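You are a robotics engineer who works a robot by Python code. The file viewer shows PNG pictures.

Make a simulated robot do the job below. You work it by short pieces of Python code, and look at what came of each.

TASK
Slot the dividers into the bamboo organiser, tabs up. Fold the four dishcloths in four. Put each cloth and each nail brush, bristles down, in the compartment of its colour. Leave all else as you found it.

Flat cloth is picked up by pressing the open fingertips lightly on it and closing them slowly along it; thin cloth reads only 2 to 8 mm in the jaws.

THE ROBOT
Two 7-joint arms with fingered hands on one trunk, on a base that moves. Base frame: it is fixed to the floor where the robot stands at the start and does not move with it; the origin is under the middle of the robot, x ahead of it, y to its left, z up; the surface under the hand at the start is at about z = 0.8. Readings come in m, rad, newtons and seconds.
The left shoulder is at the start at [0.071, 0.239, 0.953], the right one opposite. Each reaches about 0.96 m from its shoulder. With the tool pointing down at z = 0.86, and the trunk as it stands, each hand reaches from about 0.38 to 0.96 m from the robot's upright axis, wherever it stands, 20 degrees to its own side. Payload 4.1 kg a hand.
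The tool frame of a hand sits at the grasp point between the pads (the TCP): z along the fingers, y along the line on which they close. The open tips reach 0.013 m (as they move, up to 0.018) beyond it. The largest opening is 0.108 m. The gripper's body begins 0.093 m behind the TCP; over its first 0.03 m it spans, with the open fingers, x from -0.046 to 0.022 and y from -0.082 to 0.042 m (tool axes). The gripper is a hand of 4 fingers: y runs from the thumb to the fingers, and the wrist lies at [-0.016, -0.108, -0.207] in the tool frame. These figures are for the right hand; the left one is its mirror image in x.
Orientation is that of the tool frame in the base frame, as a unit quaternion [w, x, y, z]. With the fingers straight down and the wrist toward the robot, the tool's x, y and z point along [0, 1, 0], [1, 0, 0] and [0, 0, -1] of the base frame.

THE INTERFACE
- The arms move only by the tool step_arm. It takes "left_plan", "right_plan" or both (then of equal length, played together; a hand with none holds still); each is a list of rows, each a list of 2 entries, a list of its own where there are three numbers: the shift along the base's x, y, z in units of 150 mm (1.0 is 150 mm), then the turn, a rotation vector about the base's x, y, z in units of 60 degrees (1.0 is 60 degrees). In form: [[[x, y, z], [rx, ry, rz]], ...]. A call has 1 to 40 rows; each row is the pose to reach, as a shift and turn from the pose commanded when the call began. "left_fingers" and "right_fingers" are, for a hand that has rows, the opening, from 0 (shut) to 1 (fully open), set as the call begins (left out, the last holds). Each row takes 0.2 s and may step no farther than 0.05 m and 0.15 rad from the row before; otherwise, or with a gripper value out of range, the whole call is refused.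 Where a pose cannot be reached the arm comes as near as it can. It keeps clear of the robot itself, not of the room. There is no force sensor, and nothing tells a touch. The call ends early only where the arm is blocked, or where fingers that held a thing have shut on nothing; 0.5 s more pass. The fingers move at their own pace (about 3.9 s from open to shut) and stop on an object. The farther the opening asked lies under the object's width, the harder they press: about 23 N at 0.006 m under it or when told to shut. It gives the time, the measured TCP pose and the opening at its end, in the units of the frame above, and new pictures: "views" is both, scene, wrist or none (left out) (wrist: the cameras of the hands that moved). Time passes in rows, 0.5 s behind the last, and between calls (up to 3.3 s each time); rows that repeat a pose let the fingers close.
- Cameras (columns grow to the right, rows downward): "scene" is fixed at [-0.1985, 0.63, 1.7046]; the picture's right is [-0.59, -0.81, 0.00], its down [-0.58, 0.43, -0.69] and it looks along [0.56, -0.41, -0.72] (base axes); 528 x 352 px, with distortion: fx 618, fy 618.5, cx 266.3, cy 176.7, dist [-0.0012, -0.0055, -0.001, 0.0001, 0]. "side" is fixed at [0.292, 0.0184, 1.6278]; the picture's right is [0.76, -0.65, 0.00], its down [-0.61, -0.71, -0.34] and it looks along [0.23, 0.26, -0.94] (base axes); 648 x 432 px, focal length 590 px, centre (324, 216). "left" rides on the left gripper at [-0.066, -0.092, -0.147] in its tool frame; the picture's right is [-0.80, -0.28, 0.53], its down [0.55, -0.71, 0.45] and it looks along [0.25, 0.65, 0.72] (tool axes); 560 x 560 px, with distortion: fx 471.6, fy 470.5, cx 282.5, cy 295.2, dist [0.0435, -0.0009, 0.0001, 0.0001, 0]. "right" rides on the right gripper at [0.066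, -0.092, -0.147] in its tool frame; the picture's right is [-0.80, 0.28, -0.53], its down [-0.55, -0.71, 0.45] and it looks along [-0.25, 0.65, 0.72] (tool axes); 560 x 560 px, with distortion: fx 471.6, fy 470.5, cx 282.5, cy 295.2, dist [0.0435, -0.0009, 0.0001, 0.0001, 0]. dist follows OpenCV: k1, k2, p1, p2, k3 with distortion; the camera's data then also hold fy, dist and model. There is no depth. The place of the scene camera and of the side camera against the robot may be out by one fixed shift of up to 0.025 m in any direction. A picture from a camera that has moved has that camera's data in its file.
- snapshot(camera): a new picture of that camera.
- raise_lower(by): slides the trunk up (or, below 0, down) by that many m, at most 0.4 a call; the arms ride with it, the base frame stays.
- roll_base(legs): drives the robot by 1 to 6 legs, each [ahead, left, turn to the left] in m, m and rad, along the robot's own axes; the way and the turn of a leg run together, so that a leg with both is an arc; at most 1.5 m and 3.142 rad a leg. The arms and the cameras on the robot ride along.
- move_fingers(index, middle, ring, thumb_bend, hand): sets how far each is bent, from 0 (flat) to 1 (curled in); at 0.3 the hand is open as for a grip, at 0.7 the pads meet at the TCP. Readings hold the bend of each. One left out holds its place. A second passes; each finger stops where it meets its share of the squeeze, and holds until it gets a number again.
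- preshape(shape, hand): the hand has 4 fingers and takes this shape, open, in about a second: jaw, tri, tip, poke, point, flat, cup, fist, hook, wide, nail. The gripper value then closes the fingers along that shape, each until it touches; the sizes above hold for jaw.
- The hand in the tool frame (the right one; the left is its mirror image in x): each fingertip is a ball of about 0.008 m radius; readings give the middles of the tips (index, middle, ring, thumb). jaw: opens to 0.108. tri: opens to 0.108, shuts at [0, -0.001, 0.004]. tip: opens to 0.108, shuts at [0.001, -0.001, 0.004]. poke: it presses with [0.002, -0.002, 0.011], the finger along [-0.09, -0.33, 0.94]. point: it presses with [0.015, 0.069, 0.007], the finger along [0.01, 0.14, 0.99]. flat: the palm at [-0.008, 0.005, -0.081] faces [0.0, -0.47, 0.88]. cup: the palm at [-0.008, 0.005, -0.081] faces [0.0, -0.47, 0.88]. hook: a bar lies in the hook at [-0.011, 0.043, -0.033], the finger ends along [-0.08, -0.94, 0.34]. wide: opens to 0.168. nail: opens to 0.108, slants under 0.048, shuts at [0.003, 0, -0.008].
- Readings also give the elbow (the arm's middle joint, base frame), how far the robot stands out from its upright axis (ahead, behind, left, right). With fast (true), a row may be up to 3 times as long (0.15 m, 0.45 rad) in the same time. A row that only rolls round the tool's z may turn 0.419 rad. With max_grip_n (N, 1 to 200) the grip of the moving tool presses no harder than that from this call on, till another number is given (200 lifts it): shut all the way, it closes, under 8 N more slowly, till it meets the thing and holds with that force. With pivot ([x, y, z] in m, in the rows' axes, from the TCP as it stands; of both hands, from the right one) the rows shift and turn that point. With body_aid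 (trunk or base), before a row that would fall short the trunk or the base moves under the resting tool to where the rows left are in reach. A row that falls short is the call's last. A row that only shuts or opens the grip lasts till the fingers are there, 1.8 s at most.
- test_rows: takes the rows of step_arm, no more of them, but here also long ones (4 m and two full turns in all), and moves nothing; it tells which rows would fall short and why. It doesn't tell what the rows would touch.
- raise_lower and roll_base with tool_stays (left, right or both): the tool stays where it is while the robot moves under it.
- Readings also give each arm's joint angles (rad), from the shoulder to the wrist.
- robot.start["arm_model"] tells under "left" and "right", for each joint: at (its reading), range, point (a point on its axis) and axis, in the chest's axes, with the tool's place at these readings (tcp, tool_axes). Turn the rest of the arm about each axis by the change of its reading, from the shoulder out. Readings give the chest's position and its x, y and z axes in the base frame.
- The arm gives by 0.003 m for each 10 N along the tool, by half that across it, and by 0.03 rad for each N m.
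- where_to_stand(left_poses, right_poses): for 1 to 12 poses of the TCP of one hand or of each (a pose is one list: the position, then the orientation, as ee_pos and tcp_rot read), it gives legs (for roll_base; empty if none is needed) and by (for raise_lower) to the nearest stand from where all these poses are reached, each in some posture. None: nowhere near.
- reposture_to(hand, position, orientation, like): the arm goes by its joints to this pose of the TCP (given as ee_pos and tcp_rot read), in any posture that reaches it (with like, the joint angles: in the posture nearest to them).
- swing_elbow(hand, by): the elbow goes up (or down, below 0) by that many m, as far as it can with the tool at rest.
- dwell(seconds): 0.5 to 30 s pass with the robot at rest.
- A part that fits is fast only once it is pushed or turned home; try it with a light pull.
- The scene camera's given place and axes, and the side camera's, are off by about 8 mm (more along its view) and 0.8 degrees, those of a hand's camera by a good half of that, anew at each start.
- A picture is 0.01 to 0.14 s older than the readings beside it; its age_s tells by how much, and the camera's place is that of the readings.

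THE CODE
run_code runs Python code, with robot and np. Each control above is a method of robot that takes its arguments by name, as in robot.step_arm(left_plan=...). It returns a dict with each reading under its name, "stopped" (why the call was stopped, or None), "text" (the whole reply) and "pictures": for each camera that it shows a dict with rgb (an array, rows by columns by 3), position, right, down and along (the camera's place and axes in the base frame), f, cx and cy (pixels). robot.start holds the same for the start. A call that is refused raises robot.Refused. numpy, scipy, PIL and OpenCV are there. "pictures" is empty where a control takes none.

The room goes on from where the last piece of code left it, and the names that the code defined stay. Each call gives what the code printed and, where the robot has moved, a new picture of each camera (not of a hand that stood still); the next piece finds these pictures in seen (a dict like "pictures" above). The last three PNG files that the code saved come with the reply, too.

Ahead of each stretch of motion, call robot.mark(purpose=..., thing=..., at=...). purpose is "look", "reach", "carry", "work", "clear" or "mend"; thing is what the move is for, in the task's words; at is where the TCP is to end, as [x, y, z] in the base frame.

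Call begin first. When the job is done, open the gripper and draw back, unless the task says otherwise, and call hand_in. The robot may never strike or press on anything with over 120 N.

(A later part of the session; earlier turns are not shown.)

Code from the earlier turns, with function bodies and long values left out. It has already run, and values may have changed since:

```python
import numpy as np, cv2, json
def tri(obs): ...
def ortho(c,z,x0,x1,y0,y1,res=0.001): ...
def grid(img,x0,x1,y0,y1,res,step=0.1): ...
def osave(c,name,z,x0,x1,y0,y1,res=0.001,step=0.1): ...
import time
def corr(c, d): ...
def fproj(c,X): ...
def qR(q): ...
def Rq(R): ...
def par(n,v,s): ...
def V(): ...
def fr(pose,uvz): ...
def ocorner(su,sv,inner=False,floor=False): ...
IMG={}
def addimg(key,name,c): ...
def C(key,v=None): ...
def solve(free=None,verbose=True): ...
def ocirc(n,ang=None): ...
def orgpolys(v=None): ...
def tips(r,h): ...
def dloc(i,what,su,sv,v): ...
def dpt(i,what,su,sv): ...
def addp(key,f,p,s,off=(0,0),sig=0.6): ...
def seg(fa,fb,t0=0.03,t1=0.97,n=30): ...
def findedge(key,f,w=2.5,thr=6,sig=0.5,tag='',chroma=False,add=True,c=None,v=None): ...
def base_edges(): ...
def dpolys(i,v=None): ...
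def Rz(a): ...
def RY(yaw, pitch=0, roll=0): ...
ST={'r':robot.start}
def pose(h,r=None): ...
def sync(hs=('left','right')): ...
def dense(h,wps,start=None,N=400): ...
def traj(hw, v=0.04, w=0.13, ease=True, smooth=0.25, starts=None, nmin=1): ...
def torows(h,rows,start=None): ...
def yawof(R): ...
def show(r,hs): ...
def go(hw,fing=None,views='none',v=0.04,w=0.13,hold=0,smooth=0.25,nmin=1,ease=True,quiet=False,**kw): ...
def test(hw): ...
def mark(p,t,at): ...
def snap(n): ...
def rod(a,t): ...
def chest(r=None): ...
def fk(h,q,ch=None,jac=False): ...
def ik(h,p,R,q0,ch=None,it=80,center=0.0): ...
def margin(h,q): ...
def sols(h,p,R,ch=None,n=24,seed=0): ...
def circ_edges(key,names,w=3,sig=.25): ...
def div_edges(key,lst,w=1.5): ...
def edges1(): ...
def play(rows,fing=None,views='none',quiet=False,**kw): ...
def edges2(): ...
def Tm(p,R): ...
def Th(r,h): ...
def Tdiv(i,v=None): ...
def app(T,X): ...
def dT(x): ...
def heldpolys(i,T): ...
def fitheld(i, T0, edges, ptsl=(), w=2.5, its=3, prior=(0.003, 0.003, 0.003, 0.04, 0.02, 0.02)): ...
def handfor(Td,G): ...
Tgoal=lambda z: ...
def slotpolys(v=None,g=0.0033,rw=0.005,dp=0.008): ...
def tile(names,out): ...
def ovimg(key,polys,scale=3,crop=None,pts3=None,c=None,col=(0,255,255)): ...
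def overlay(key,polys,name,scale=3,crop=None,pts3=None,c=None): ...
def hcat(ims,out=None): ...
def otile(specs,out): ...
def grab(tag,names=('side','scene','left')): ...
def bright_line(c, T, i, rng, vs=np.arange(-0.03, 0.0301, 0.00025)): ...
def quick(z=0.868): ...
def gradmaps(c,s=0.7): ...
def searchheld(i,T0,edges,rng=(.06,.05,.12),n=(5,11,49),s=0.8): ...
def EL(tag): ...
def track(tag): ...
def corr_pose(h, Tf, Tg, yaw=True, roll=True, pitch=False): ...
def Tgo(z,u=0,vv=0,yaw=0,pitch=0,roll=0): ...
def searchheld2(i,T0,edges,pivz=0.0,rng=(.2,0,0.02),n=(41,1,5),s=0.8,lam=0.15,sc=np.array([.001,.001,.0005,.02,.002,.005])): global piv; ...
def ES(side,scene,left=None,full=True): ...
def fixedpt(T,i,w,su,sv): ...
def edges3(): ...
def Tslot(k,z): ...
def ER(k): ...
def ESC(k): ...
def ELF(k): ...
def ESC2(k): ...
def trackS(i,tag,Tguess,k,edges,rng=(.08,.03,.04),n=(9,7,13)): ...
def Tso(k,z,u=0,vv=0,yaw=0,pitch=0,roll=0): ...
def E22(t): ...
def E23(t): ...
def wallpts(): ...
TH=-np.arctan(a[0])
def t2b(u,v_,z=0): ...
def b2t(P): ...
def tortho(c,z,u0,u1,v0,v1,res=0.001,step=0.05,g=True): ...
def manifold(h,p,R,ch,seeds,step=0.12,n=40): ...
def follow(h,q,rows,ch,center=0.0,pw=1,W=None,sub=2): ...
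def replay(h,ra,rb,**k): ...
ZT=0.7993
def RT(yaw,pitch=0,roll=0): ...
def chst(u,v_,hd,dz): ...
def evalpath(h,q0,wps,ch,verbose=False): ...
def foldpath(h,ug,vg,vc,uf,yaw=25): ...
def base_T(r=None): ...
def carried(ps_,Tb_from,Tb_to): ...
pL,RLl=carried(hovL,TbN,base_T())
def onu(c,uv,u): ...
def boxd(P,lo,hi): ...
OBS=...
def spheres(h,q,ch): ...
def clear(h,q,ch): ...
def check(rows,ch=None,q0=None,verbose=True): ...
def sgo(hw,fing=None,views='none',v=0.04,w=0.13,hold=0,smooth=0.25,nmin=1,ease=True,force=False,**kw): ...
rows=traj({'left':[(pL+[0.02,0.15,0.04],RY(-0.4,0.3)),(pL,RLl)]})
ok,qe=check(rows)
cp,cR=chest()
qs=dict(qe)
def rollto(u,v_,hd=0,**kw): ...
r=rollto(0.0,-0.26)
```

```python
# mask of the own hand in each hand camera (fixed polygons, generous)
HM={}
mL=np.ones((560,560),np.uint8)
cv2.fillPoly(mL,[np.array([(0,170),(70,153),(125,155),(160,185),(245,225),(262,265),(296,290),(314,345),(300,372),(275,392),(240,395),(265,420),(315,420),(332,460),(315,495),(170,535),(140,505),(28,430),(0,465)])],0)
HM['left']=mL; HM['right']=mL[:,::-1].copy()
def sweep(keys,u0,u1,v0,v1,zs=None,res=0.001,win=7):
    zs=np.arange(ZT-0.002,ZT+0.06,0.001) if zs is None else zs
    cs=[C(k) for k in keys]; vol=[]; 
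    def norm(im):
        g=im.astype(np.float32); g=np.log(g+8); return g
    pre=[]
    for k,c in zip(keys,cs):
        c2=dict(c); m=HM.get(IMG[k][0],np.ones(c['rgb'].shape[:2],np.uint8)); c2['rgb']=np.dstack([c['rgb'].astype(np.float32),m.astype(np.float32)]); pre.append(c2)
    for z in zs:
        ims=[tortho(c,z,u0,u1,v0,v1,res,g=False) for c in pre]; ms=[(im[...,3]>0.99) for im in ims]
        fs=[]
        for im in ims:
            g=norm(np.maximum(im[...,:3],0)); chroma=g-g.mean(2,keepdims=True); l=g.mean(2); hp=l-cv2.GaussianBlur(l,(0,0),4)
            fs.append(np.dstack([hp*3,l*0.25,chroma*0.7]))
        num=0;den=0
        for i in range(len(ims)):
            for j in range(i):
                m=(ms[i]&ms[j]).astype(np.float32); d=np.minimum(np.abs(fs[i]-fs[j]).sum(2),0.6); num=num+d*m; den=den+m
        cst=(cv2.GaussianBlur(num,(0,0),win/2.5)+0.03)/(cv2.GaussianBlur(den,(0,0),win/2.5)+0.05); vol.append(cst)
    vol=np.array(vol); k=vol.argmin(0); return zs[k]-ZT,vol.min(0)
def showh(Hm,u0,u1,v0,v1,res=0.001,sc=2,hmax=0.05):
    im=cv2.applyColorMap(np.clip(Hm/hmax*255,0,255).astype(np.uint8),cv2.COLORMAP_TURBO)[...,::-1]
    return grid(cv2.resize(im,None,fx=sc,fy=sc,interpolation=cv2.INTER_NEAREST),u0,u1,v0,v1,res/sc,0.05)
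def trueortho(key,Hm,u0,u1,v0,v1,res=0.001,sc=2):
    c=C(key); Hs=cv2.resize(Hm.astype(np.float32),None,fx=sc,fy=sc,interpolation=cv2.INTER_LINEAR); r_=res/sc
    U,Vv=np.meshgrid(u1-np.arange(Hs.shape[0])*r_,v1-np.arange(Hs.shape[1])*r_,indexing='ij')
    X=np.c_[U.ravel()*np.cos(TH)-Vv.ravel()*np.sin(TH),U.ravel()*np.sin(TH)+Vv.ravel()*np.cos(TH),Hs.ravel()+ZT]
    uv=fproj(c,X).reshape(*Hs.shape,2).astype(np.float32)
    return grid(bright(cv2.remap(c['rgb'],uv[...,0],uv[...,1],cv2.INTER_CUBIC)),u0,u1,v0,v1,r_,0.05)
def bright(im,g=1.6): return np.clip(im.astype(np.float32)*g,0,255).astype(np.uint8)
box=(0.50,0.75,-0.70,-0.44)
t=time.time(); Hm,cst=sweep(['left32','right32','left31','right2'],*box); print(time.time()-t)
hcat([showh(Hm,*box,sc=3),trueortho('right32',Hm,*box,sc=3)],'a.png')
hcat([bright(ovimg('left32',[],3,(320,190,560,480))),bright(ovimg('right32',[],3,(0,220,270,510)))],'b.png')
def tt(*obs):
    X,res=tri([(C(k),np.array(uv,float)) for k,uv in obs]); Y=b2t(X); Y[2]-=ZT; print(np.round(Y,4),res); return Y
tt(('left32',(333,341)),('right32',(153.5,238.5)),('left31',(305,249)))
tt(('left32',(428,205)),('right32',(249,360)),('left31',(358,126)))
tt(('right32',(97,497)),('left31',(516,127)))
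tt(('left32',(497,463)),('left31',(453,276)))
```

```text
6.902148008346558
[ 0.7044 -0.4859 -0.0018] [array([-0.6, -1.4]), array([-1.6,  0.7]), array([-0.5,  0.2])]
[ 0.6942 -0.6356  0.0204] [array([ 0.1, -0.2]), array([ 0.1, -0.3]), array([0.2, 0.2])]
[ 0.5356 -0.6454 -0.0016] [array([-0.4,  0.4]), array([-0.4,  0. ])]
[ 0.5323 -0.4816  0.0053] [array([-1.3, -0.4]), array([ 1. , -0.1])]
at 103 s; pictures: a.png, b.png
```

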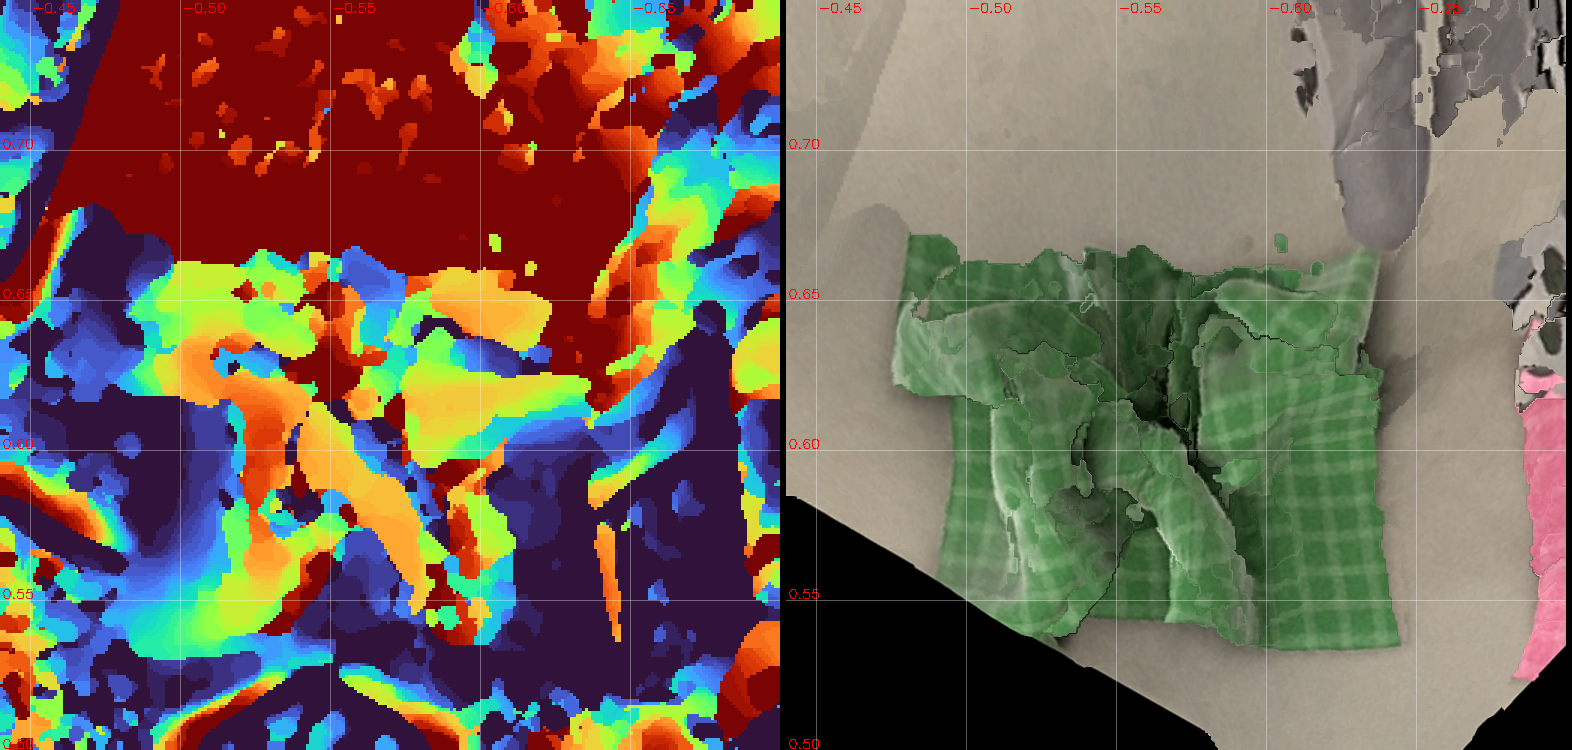

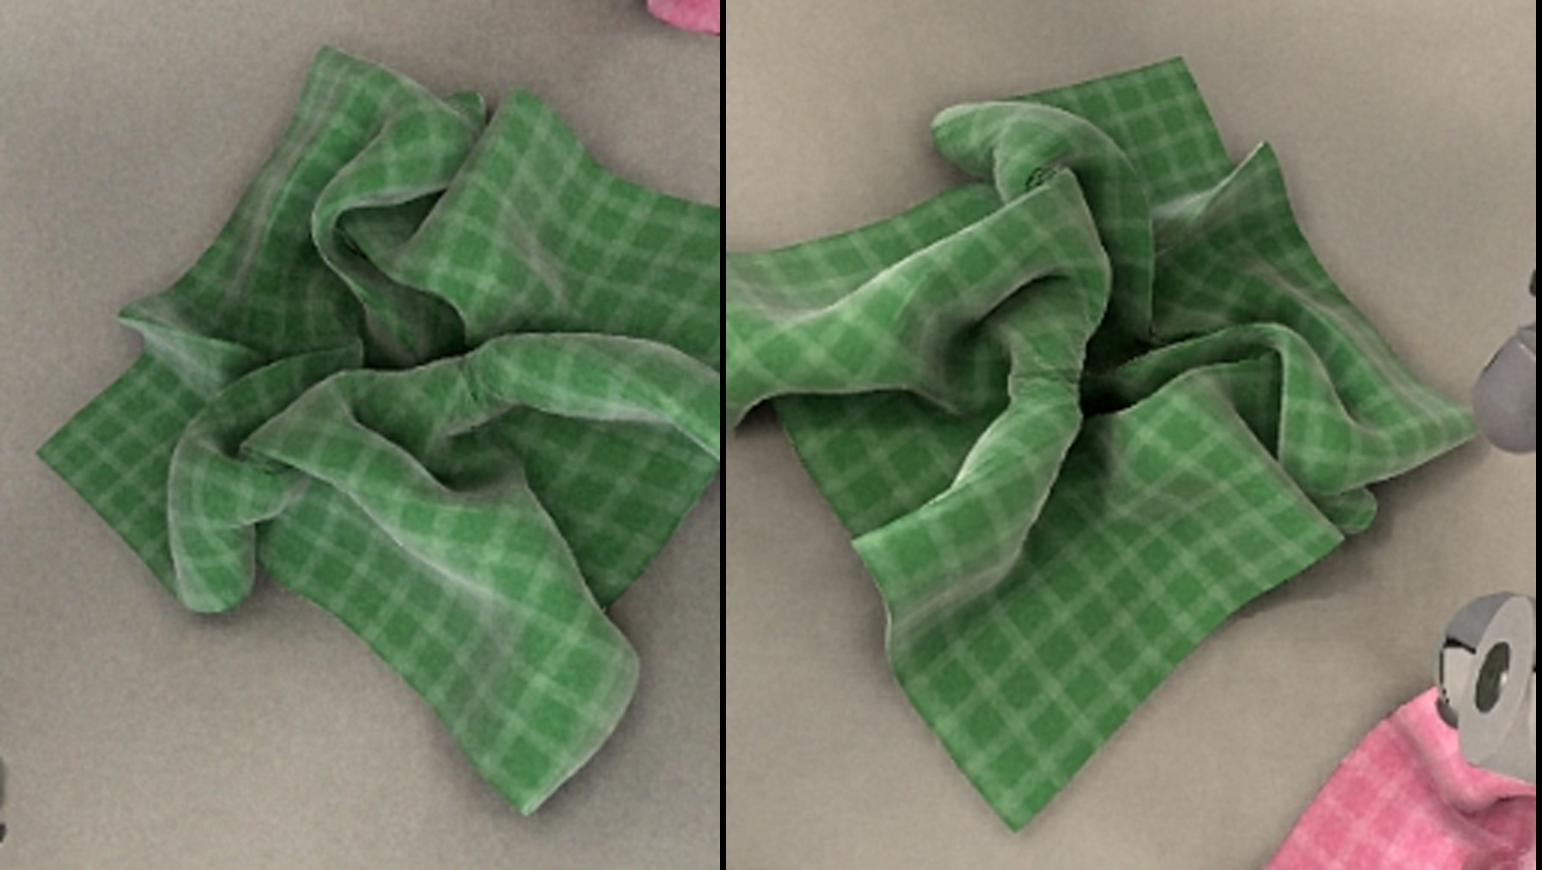

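```python
ZT=0.797
def TP(u,v_,h): return t2b(u,v_,ZT+h)
gL=(0.679,-0.503); gR=(0.679,-0.620)
mark('reach','green dishcloth',TP(*gL,0.013))
r=sgo({'left':[(TP(gL[0]-.015,gL[1]+.005,0.12),RT(-25)),(TP(*gL,0.07),RT(-25),.02)],'right':[(TP(gR[0]-.015,gR[1]-.003,0.12),RT(25)),(TP(*gR,0.07),RT(25),.02)]},fing={'left':0.22,'right':0.22},smooth=0.12)
grab('33',('left','right'))
def tipsT(r,h): return b2t(tips(r,h))
def both(tag,name='a.png',pts=None,sc=1.4,crop=None,g=1.5):
    ims=[]
    for h in('left','right'):
        P=None if pts is None else np.array(pts)
        ims.append(bright(ovimg(h+tag,[],sc,crop[h] if crop else None,P),g))
    hcat(ims,name)
land=np.r_[tips(r,'left')[[0,1,3]],tips(r,'right')[[0,1,3]]]; land[:,2]=ZT
both('33',pts=land); print(b2t(land))
```

```text
left err 0.0 jm 0.37 {} qend [ 1.25 -0.03 -1.4   1.05  0.65 -1.    1.13] elb [ 0.43 -0.14  1.12]
right err 0.0 jm 0.26 {'side': 0.057, 'table': 0.089} qend [ 0.42  0.56 -0.11  1.67  0.73 -1.34 -0.14] elb [ 0.26 -0.69  0.97]
arm-arm 0.019 OK
left pos [ 0.7842 -0.3149  0.8668] err mm [ 0.1  0.1 -0.2] rot err [-0.001  0.002 -0.001] w 0.0238 bend [0.61, 0.61, 0.95, 0.61] q [1.279, -0.019, -1.454, 1.066, 0.677, -0.981, 1.175] elbow [0.452, -0.026, 1.131]
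right pos [ 0.8136 -0.4266  0.8673] err mm [-0.1  1.6  0.3] rot err [-0.     0.004 -0.001] w 0.0238 bend [0.61, 0.61, 0.95, 0.61] q [0.414, 0.583, -0.129, 1.677, 0.745, -1.332, -0.115] elbow [0.425, -0.606, 0.976]
t 105.9 stopped None
[[ 0.6932 -0.5192  0.797 ]
 [ 0.7014 -0.5033  0.797 ]
 [ 0.6623 -0.4932  0.797 ]
 [ 0.6924 -0.6019  0.797 ]
 [ 0.7005 -0.6188  0.797 ]
 [ 0.662  -0.6281  0.797 ]]
at 106 s; pictures: scene, right, left, side, a.png
```

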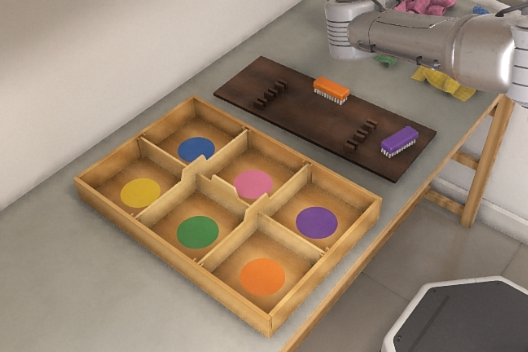

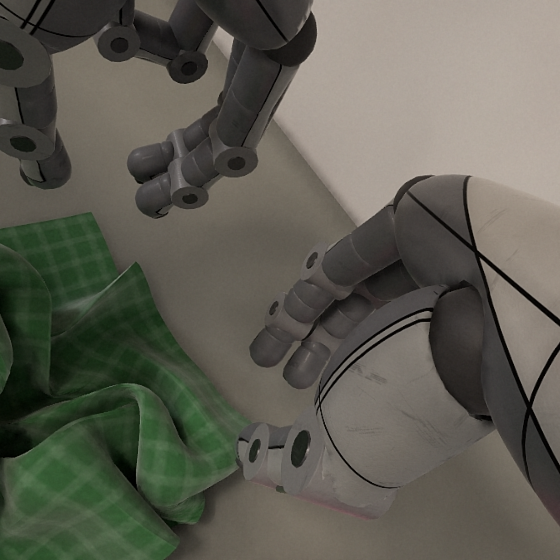

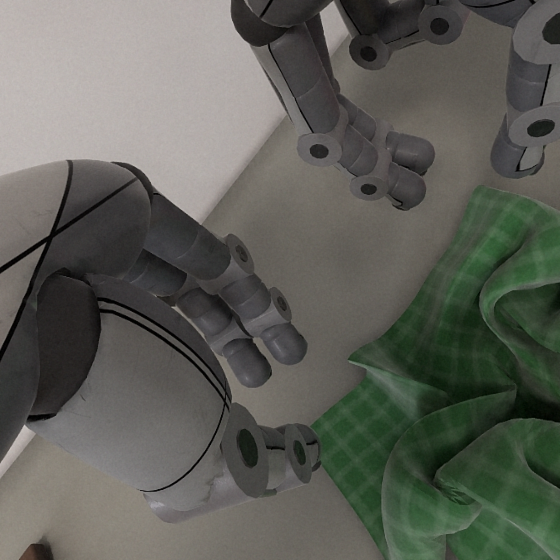

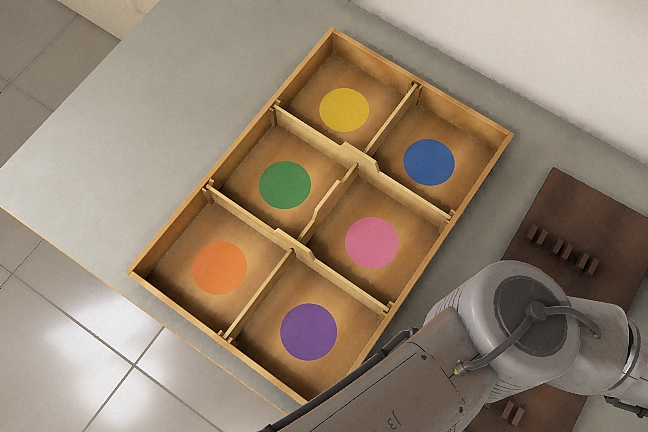

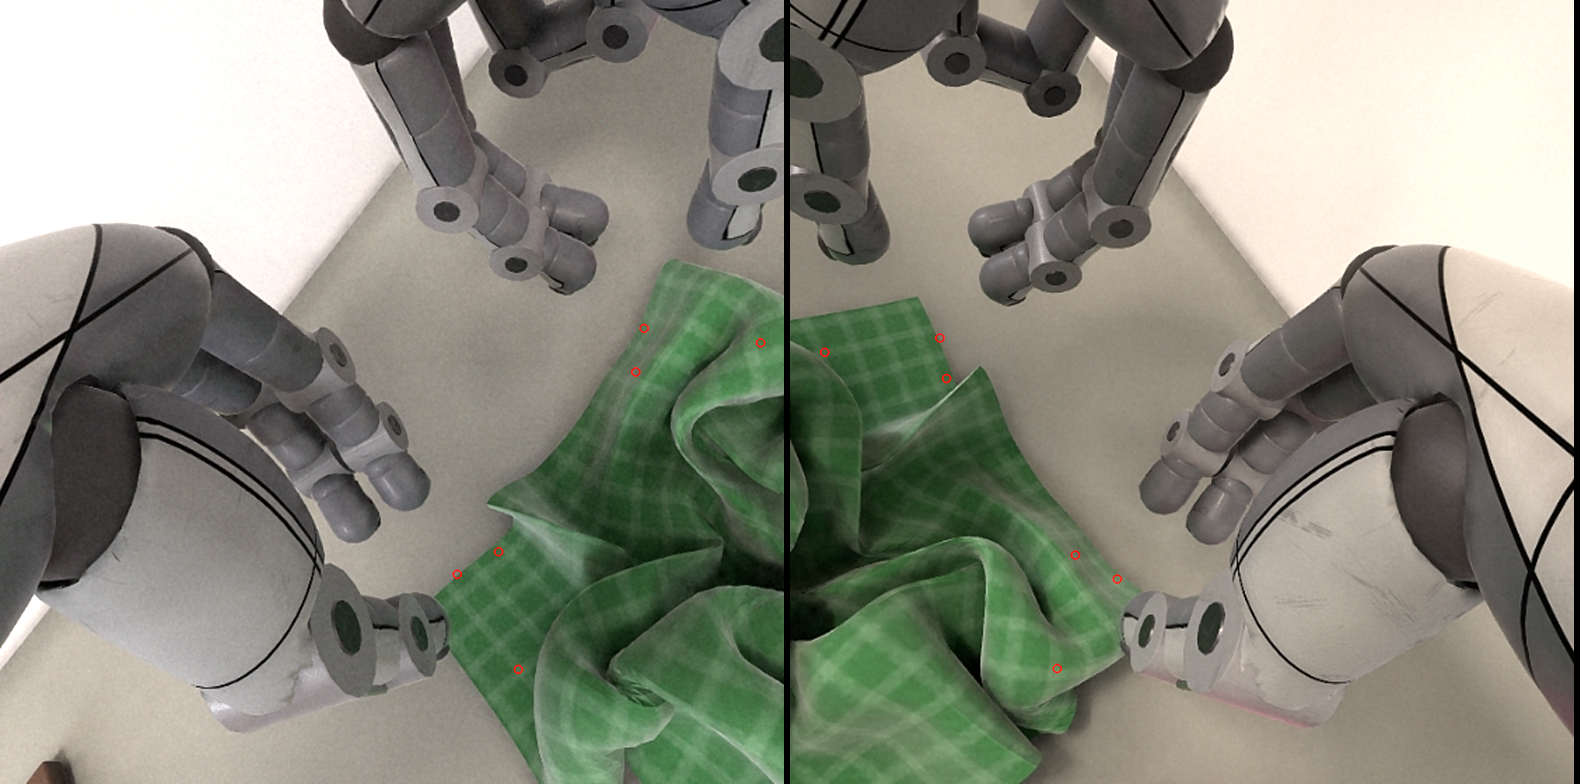

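```python
gL=(0.676,-0.503); gR=(0.678,-0.620)
r=sgo({'left':[(TP(*gL,0.025),RT(-25),.02),(TP(*gL,0.0125),RT(-25),.006)],'right':[(TP(*gR,0.025),RT(25),.02),(TP(*gR,0.0125),RT(25),.006)]},smooth=0.1)
print(r['left_fingertips'],r['right_fingertips'])
grab('34',('left','right')); both('34',g=1.3)
```

```text
left err 0.0 jm 0.31 {'table': 0.06} qend [ 1.21 -0.09 -1.51  0.91  0.64 -0.86  1.17] elb [ 0.41 -0.16  1.1 ]
right err 0.0 jm 0.69 {'table': 0.06} qend [ 0.38  0.54 -0.16  1.57  0.72 -1.21 -0.18] elb [ 0.25 -0.68  0.96]
arm-arm 0.019 OK
left pos [ 0.7811 -0.3161  0.8138] err mm [-0.1 -0.3  4.3] rot err [-0.004 -0.001 -0.001] w 0.0242 bend [0.61, 0.61, 0.95, 0.61] q [1.316, -0.068, -1.698, 0.946, 0.763, -0.796, 1.306] elbow [0.451, -0.045, 1.133]
right pos [ 0.8118 -0.4268  0.815 ] err mm [-0.9  1.7  5.5] rot err [-0.004  0.002 -0.001] w 0.0242 bend [0.61, 0.61, 0.95, 0.61] q [0.382, 0.546, -0.155, 1.585, 0.717, -1.223, -0.173] elbow [0.413, -0.598, 0.962]
t 107.3 stopped None
[[-0.0088, 0.0197, 0.0041], [0.0091, 0.0203, 0.003], [0.0273, -0.0079, -0.0599], [0.0017, -0.0194, 0.0028]] [[0.0095, 0.0188, 0.0042], [-0.0093, 0.019, 0.0036], [-0.0275, -0.0082, -0.06], [-0.0007, -0.0215, 0.0032]]
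at 107 s; pictures: scene, right, left, side, a.png
```

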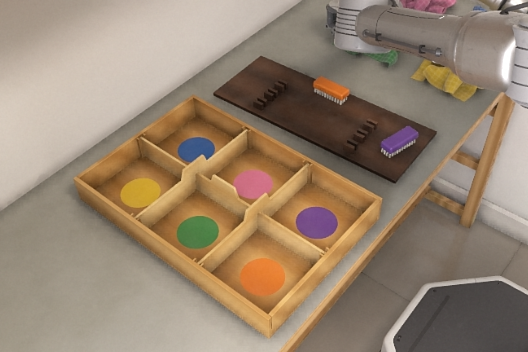

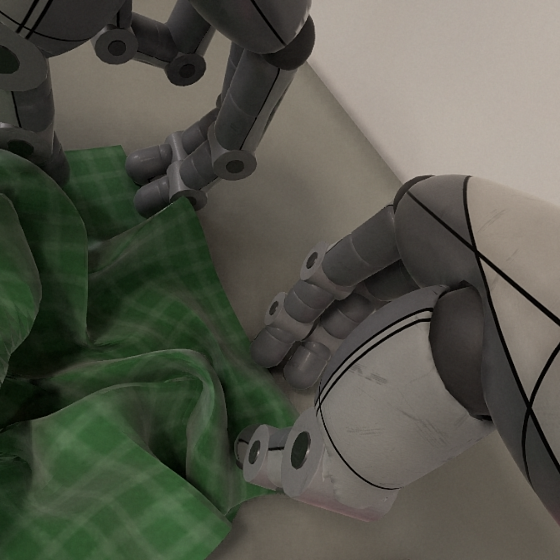

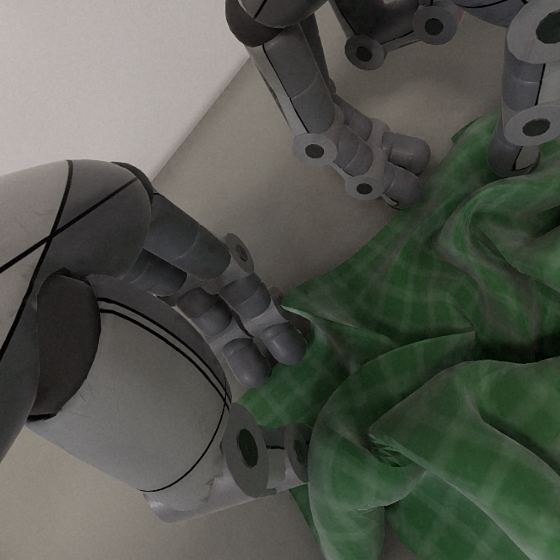

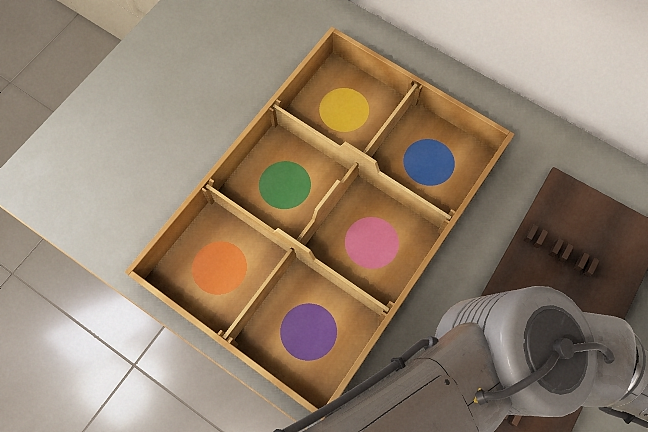

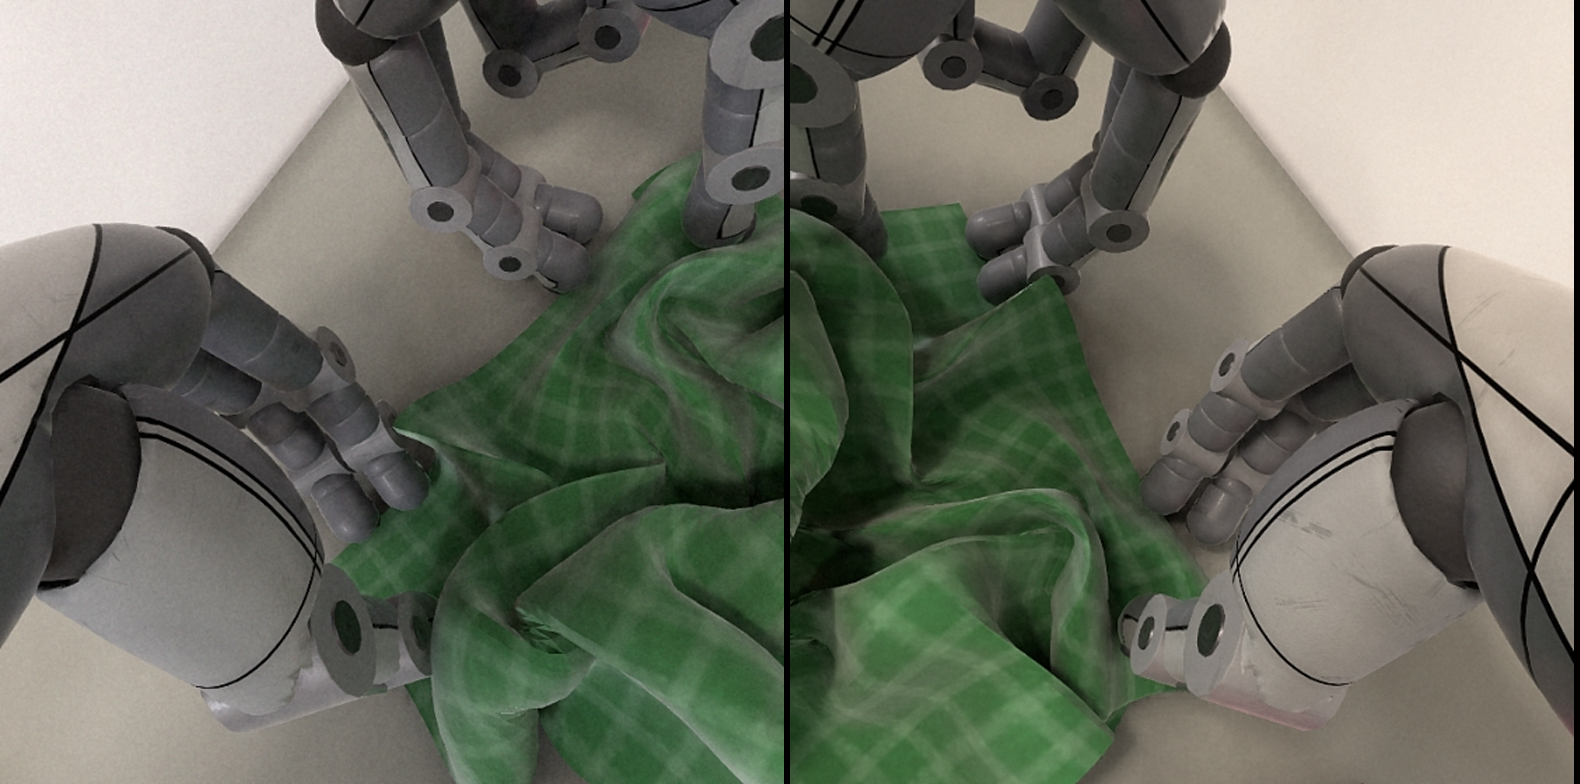

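```python
HZ=0.0160
rows={'left':[(TP(*gL,HZ-0.0005),RT(-25))]*7,'right':[(TP(*gR,HZ),RT(25))]*7}
r=play(rows,fing={'left':0.0,'right':0.0},max_grip_n=10)
print(r['left_fingertips'],r['right_fingertips'])
grab('35',('left','right')); both('35',g=1.3)
```

```text
left pos [ 0.7815 -0.3161  0.8126] err mm [ 0.3 -0.3  0.1] rot err [-0.001  0.002 -0.001] w 0.0 bend [0.7, 0.72, 0.97, 0.72] q [1.316, -0.066, -1.696, 0.951, 0.761, -0.799, 1.307] elbow [0.451, -0.044, 1.1319]
right pos [ 0.8122 -0.427   0.8154] err mm [-0.5  1.5  2.4] rot err [-0.003  0.004 -0.001] w 0.0004 bend [0.71, 0.72, 0.98, 0.63] q [0.38, 0.548, -0.155, 1.59, 0.719, -1.229, -0.169] elbow [0.413, -0.598, 0.962]
t 109.2 stopped None
[[-0.0086, 0.0084, 0.0026], [0.0098, -0.0006, 0.0029], [0.0279, -0.0083, -0.0629], [-0.0024, -0.0023, 0.0012]] [[0.0076, -0.0001, 0.0029], [-0.0102, -0.001, 0.0041], [-0.0278, -0.0068, -0.0635], [-0.0001, -0.017, 0.0034]]
at 109 s; pictures: scene, right, left, side, a.png
```

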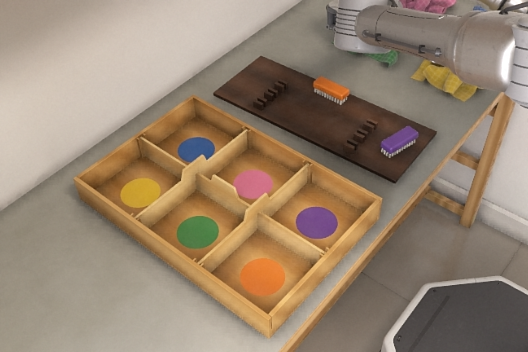

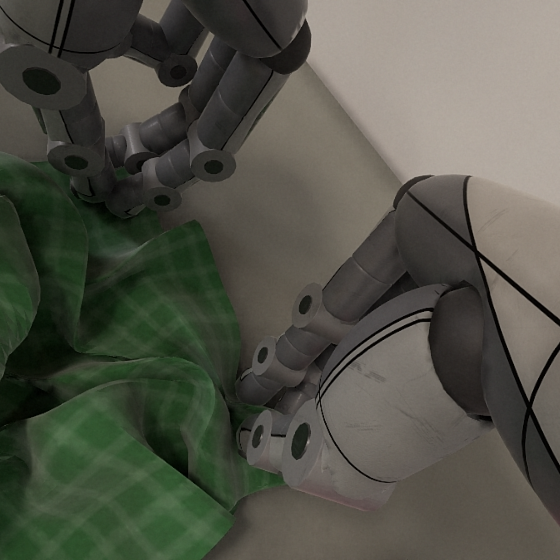

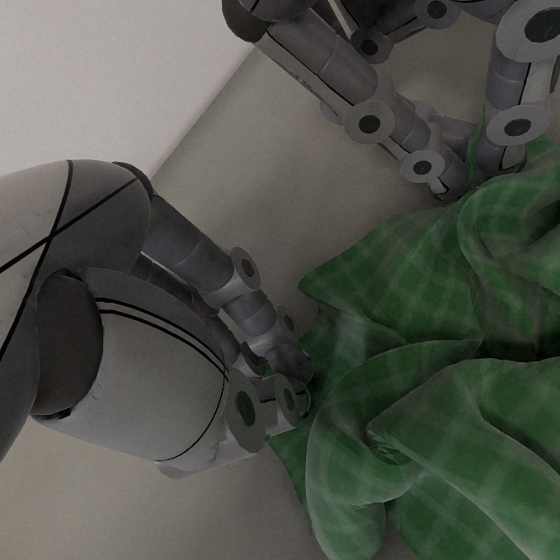

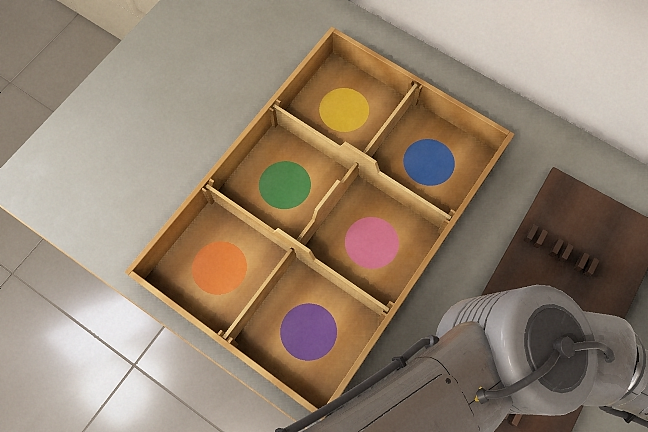

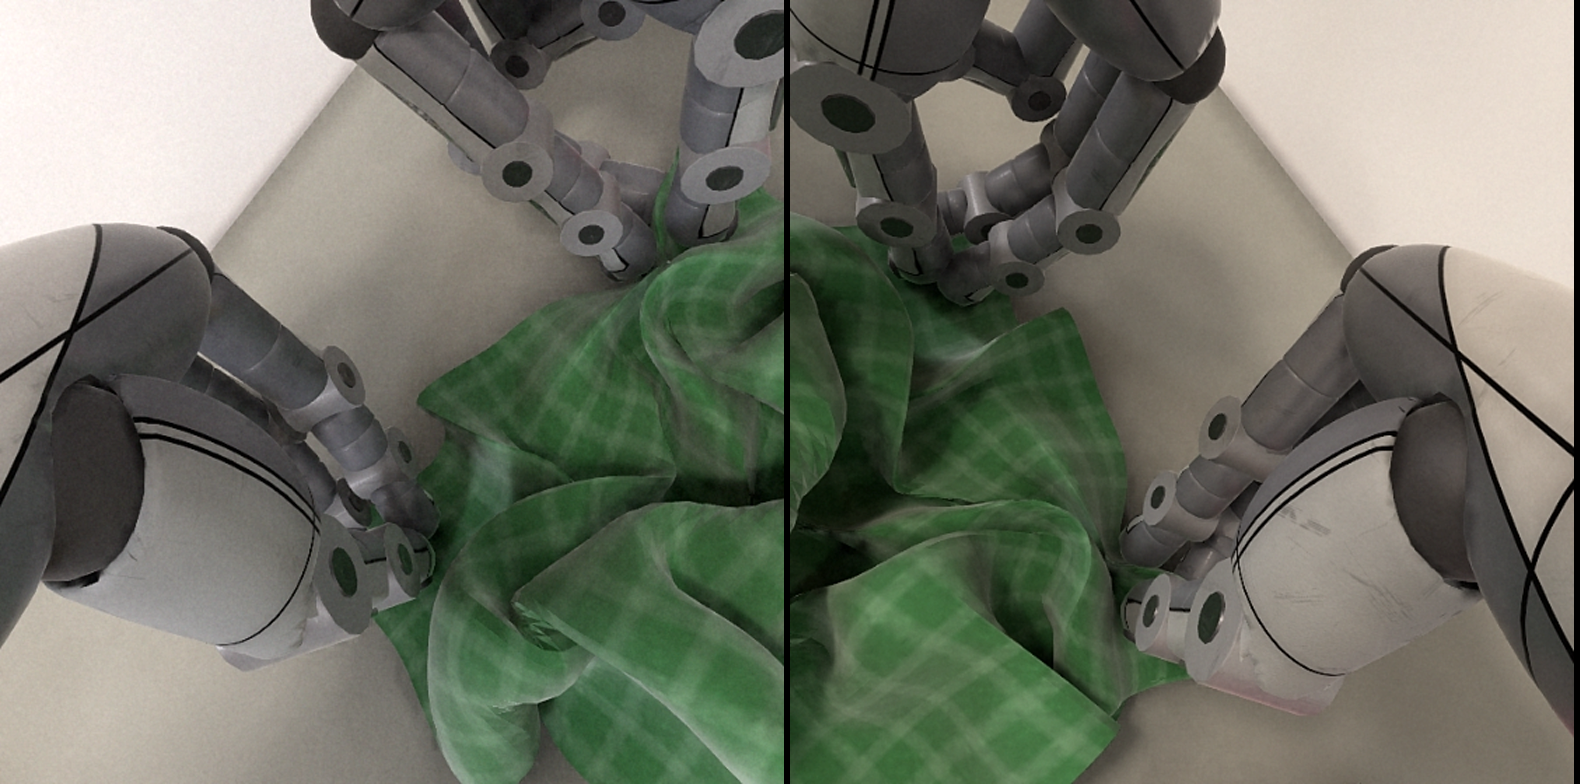

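```python
hcat([bright(ovimg('right34',[],4,(20,100,220,300)),1.8),bright(ovimg('right35',[],4,(20,100,220,300)),1.8)],'a.png')
hcat([bright(ovimg('left34',[],4,(190,290,390,520)),1.8),bright(ovimg('left35',[],4,(190,290,390,520)),1.8)],'b.png')
hcat([bright(ovimg('left34',[],4,(360,60,560,260)),1.8),bright(ovimg('left35',[],4,(360,60,560,260)),1.8)],'c.png')
```

```text
at 109 s; pictures: a.png, b.png, c.png
```

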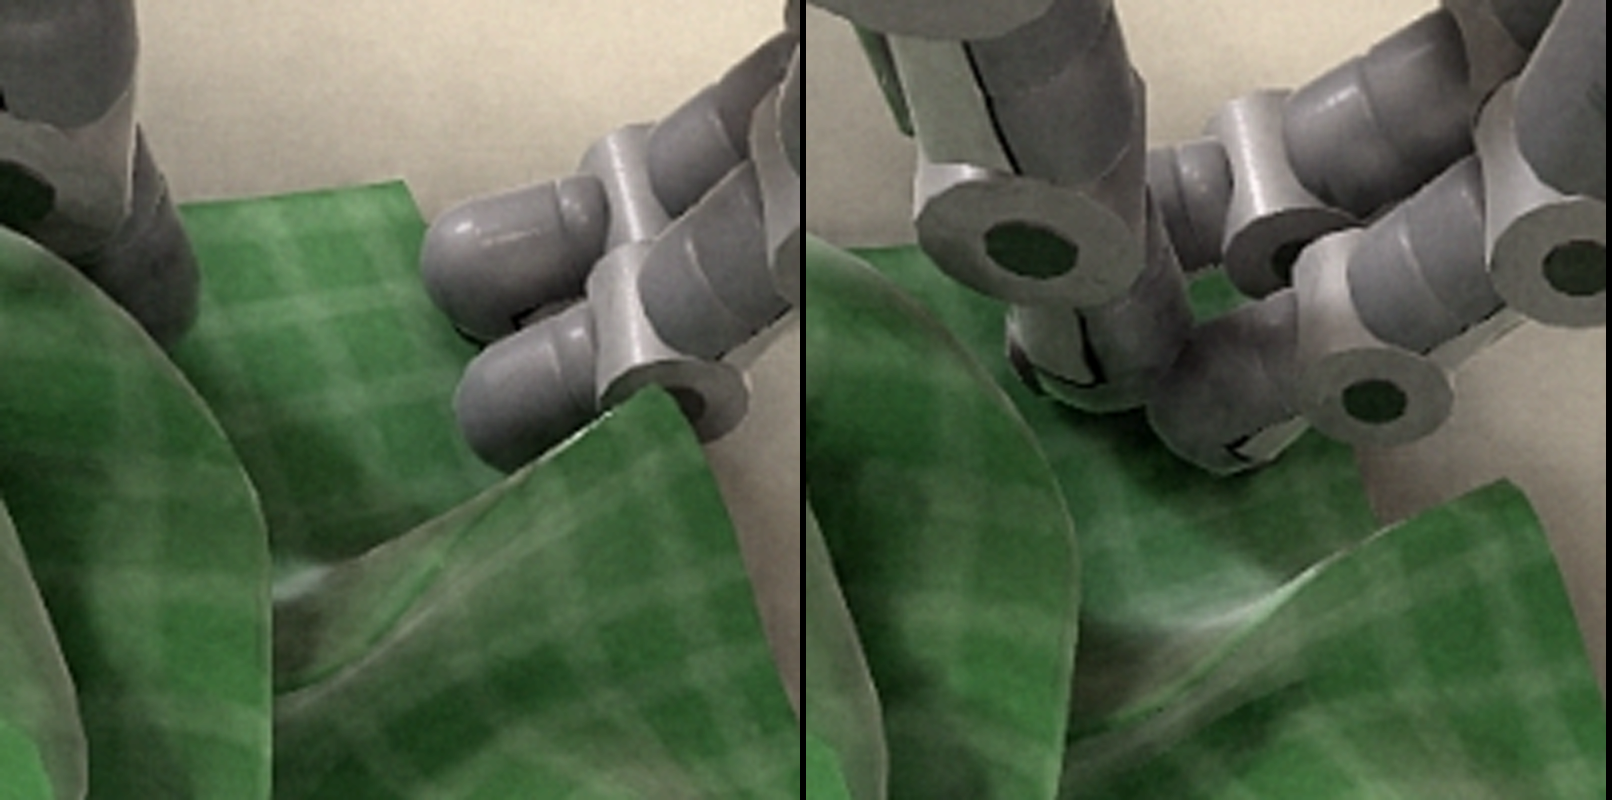

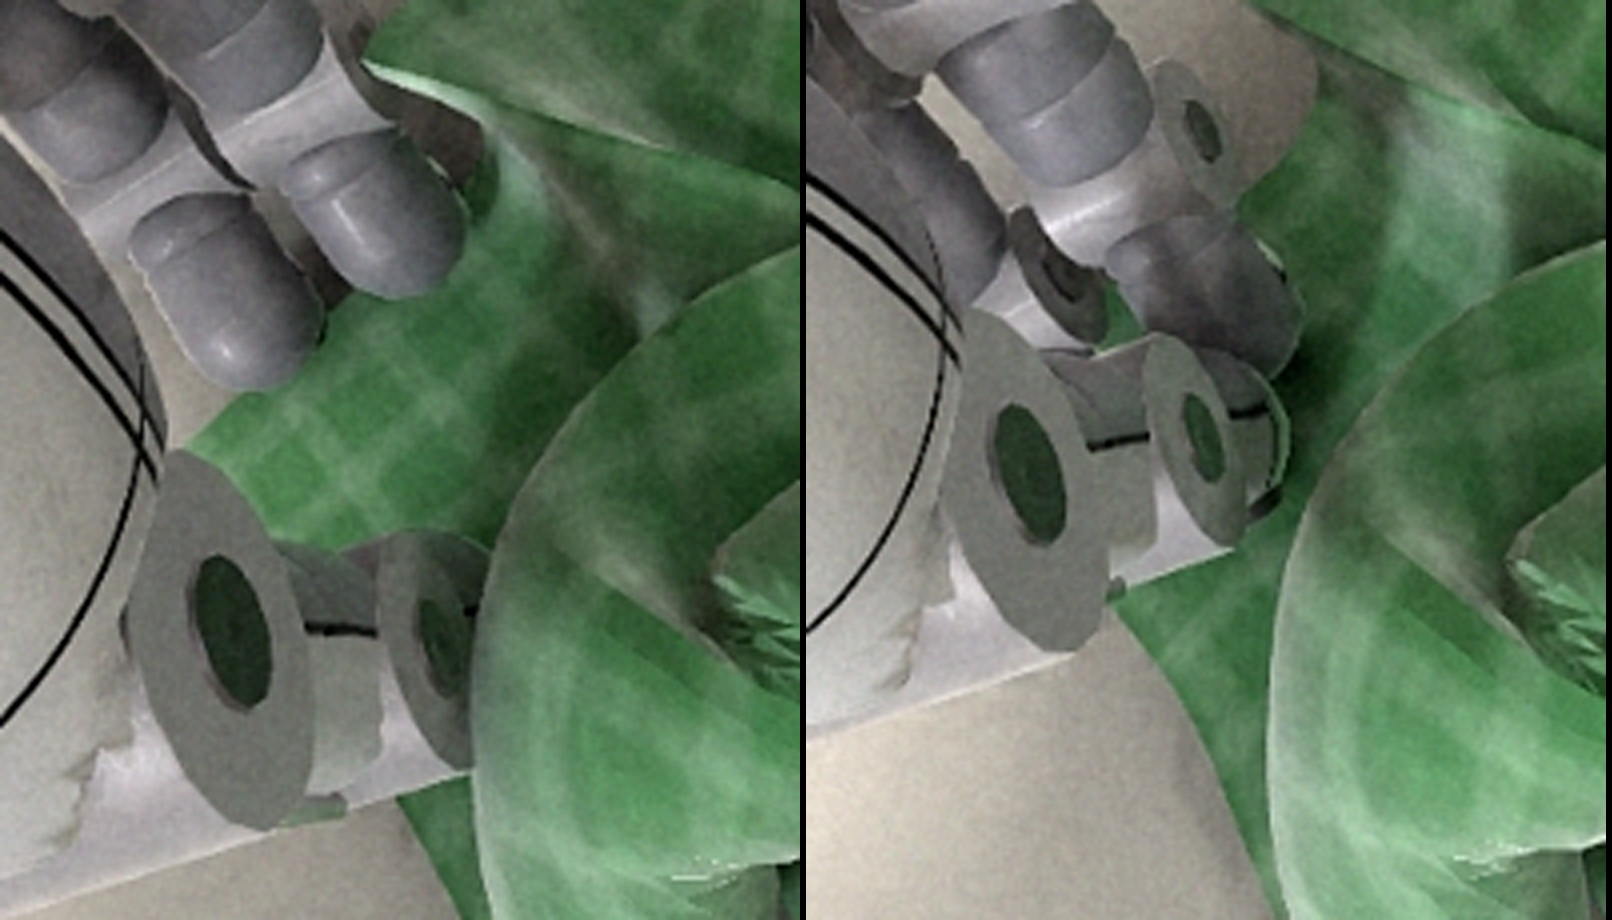

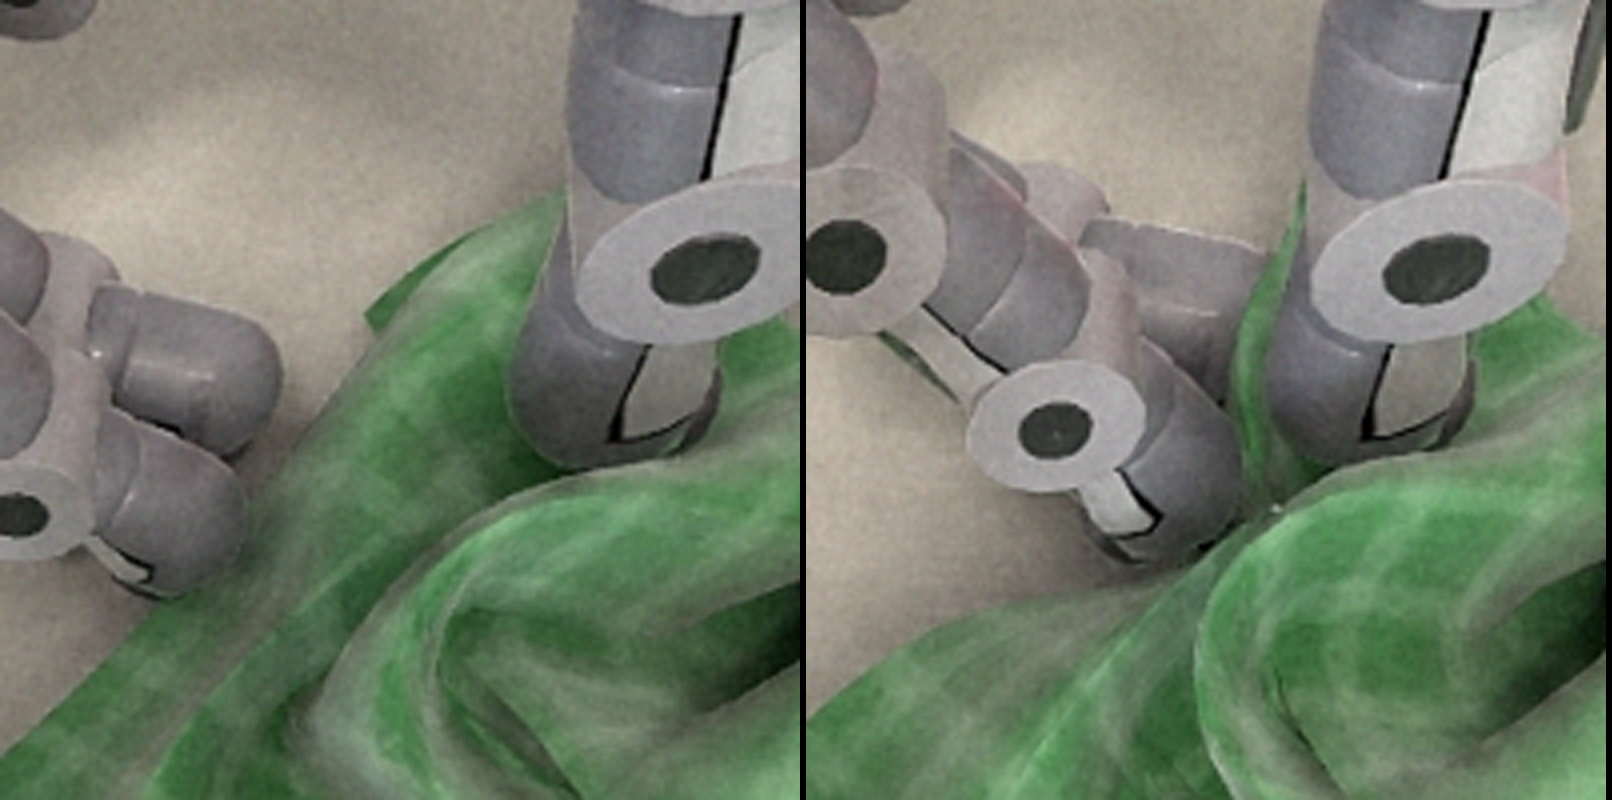

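```python
R35=ST['r']
def circ3(c,X,rad):
    d=X-c['position']; d/=np.linalg.norm(d); a=np.cross(d,[0,0,1.]);a/=np.linalg.norm(a); b=np.cross(d,a); t=np.linspace(0,2*np.pi,17)
    return X+rad*(np.cos(t)[:,None]*a+np.sin(t)[:,None]*b)
tl=np.array([[-0.0098,0.0199,0.004],[0.0099,0.0199,0.004],[0.0013,-0.0199,0.0033]])
def tipovl(key,h,p,R,tl,crop,sc=6):
    c=C(key); X=p+tl@R.T
    return bright(ovimg(key,[circ3(c,x,0.008) for x in X]+[[x,x-[0,0,0.014]] for x in X],sc,crop),1.8)
pl,Rl=np.array([0.7842,-0.3149,0.8668]),RT(-25); pr,Rr_=np.array([0.8136,-0.4266,0.8673]),RT(25)
hcat([tipovl('right33','left',pl,Rl,tl,(0,100,240,240)),],'a.png')
hcat([tipovl('left33','right',pr,Rr_,tl*[-1,1,1],(330,100,560,240)),],'b.png')
```

```text
at 109 s; pictures: a.png, b.png
```

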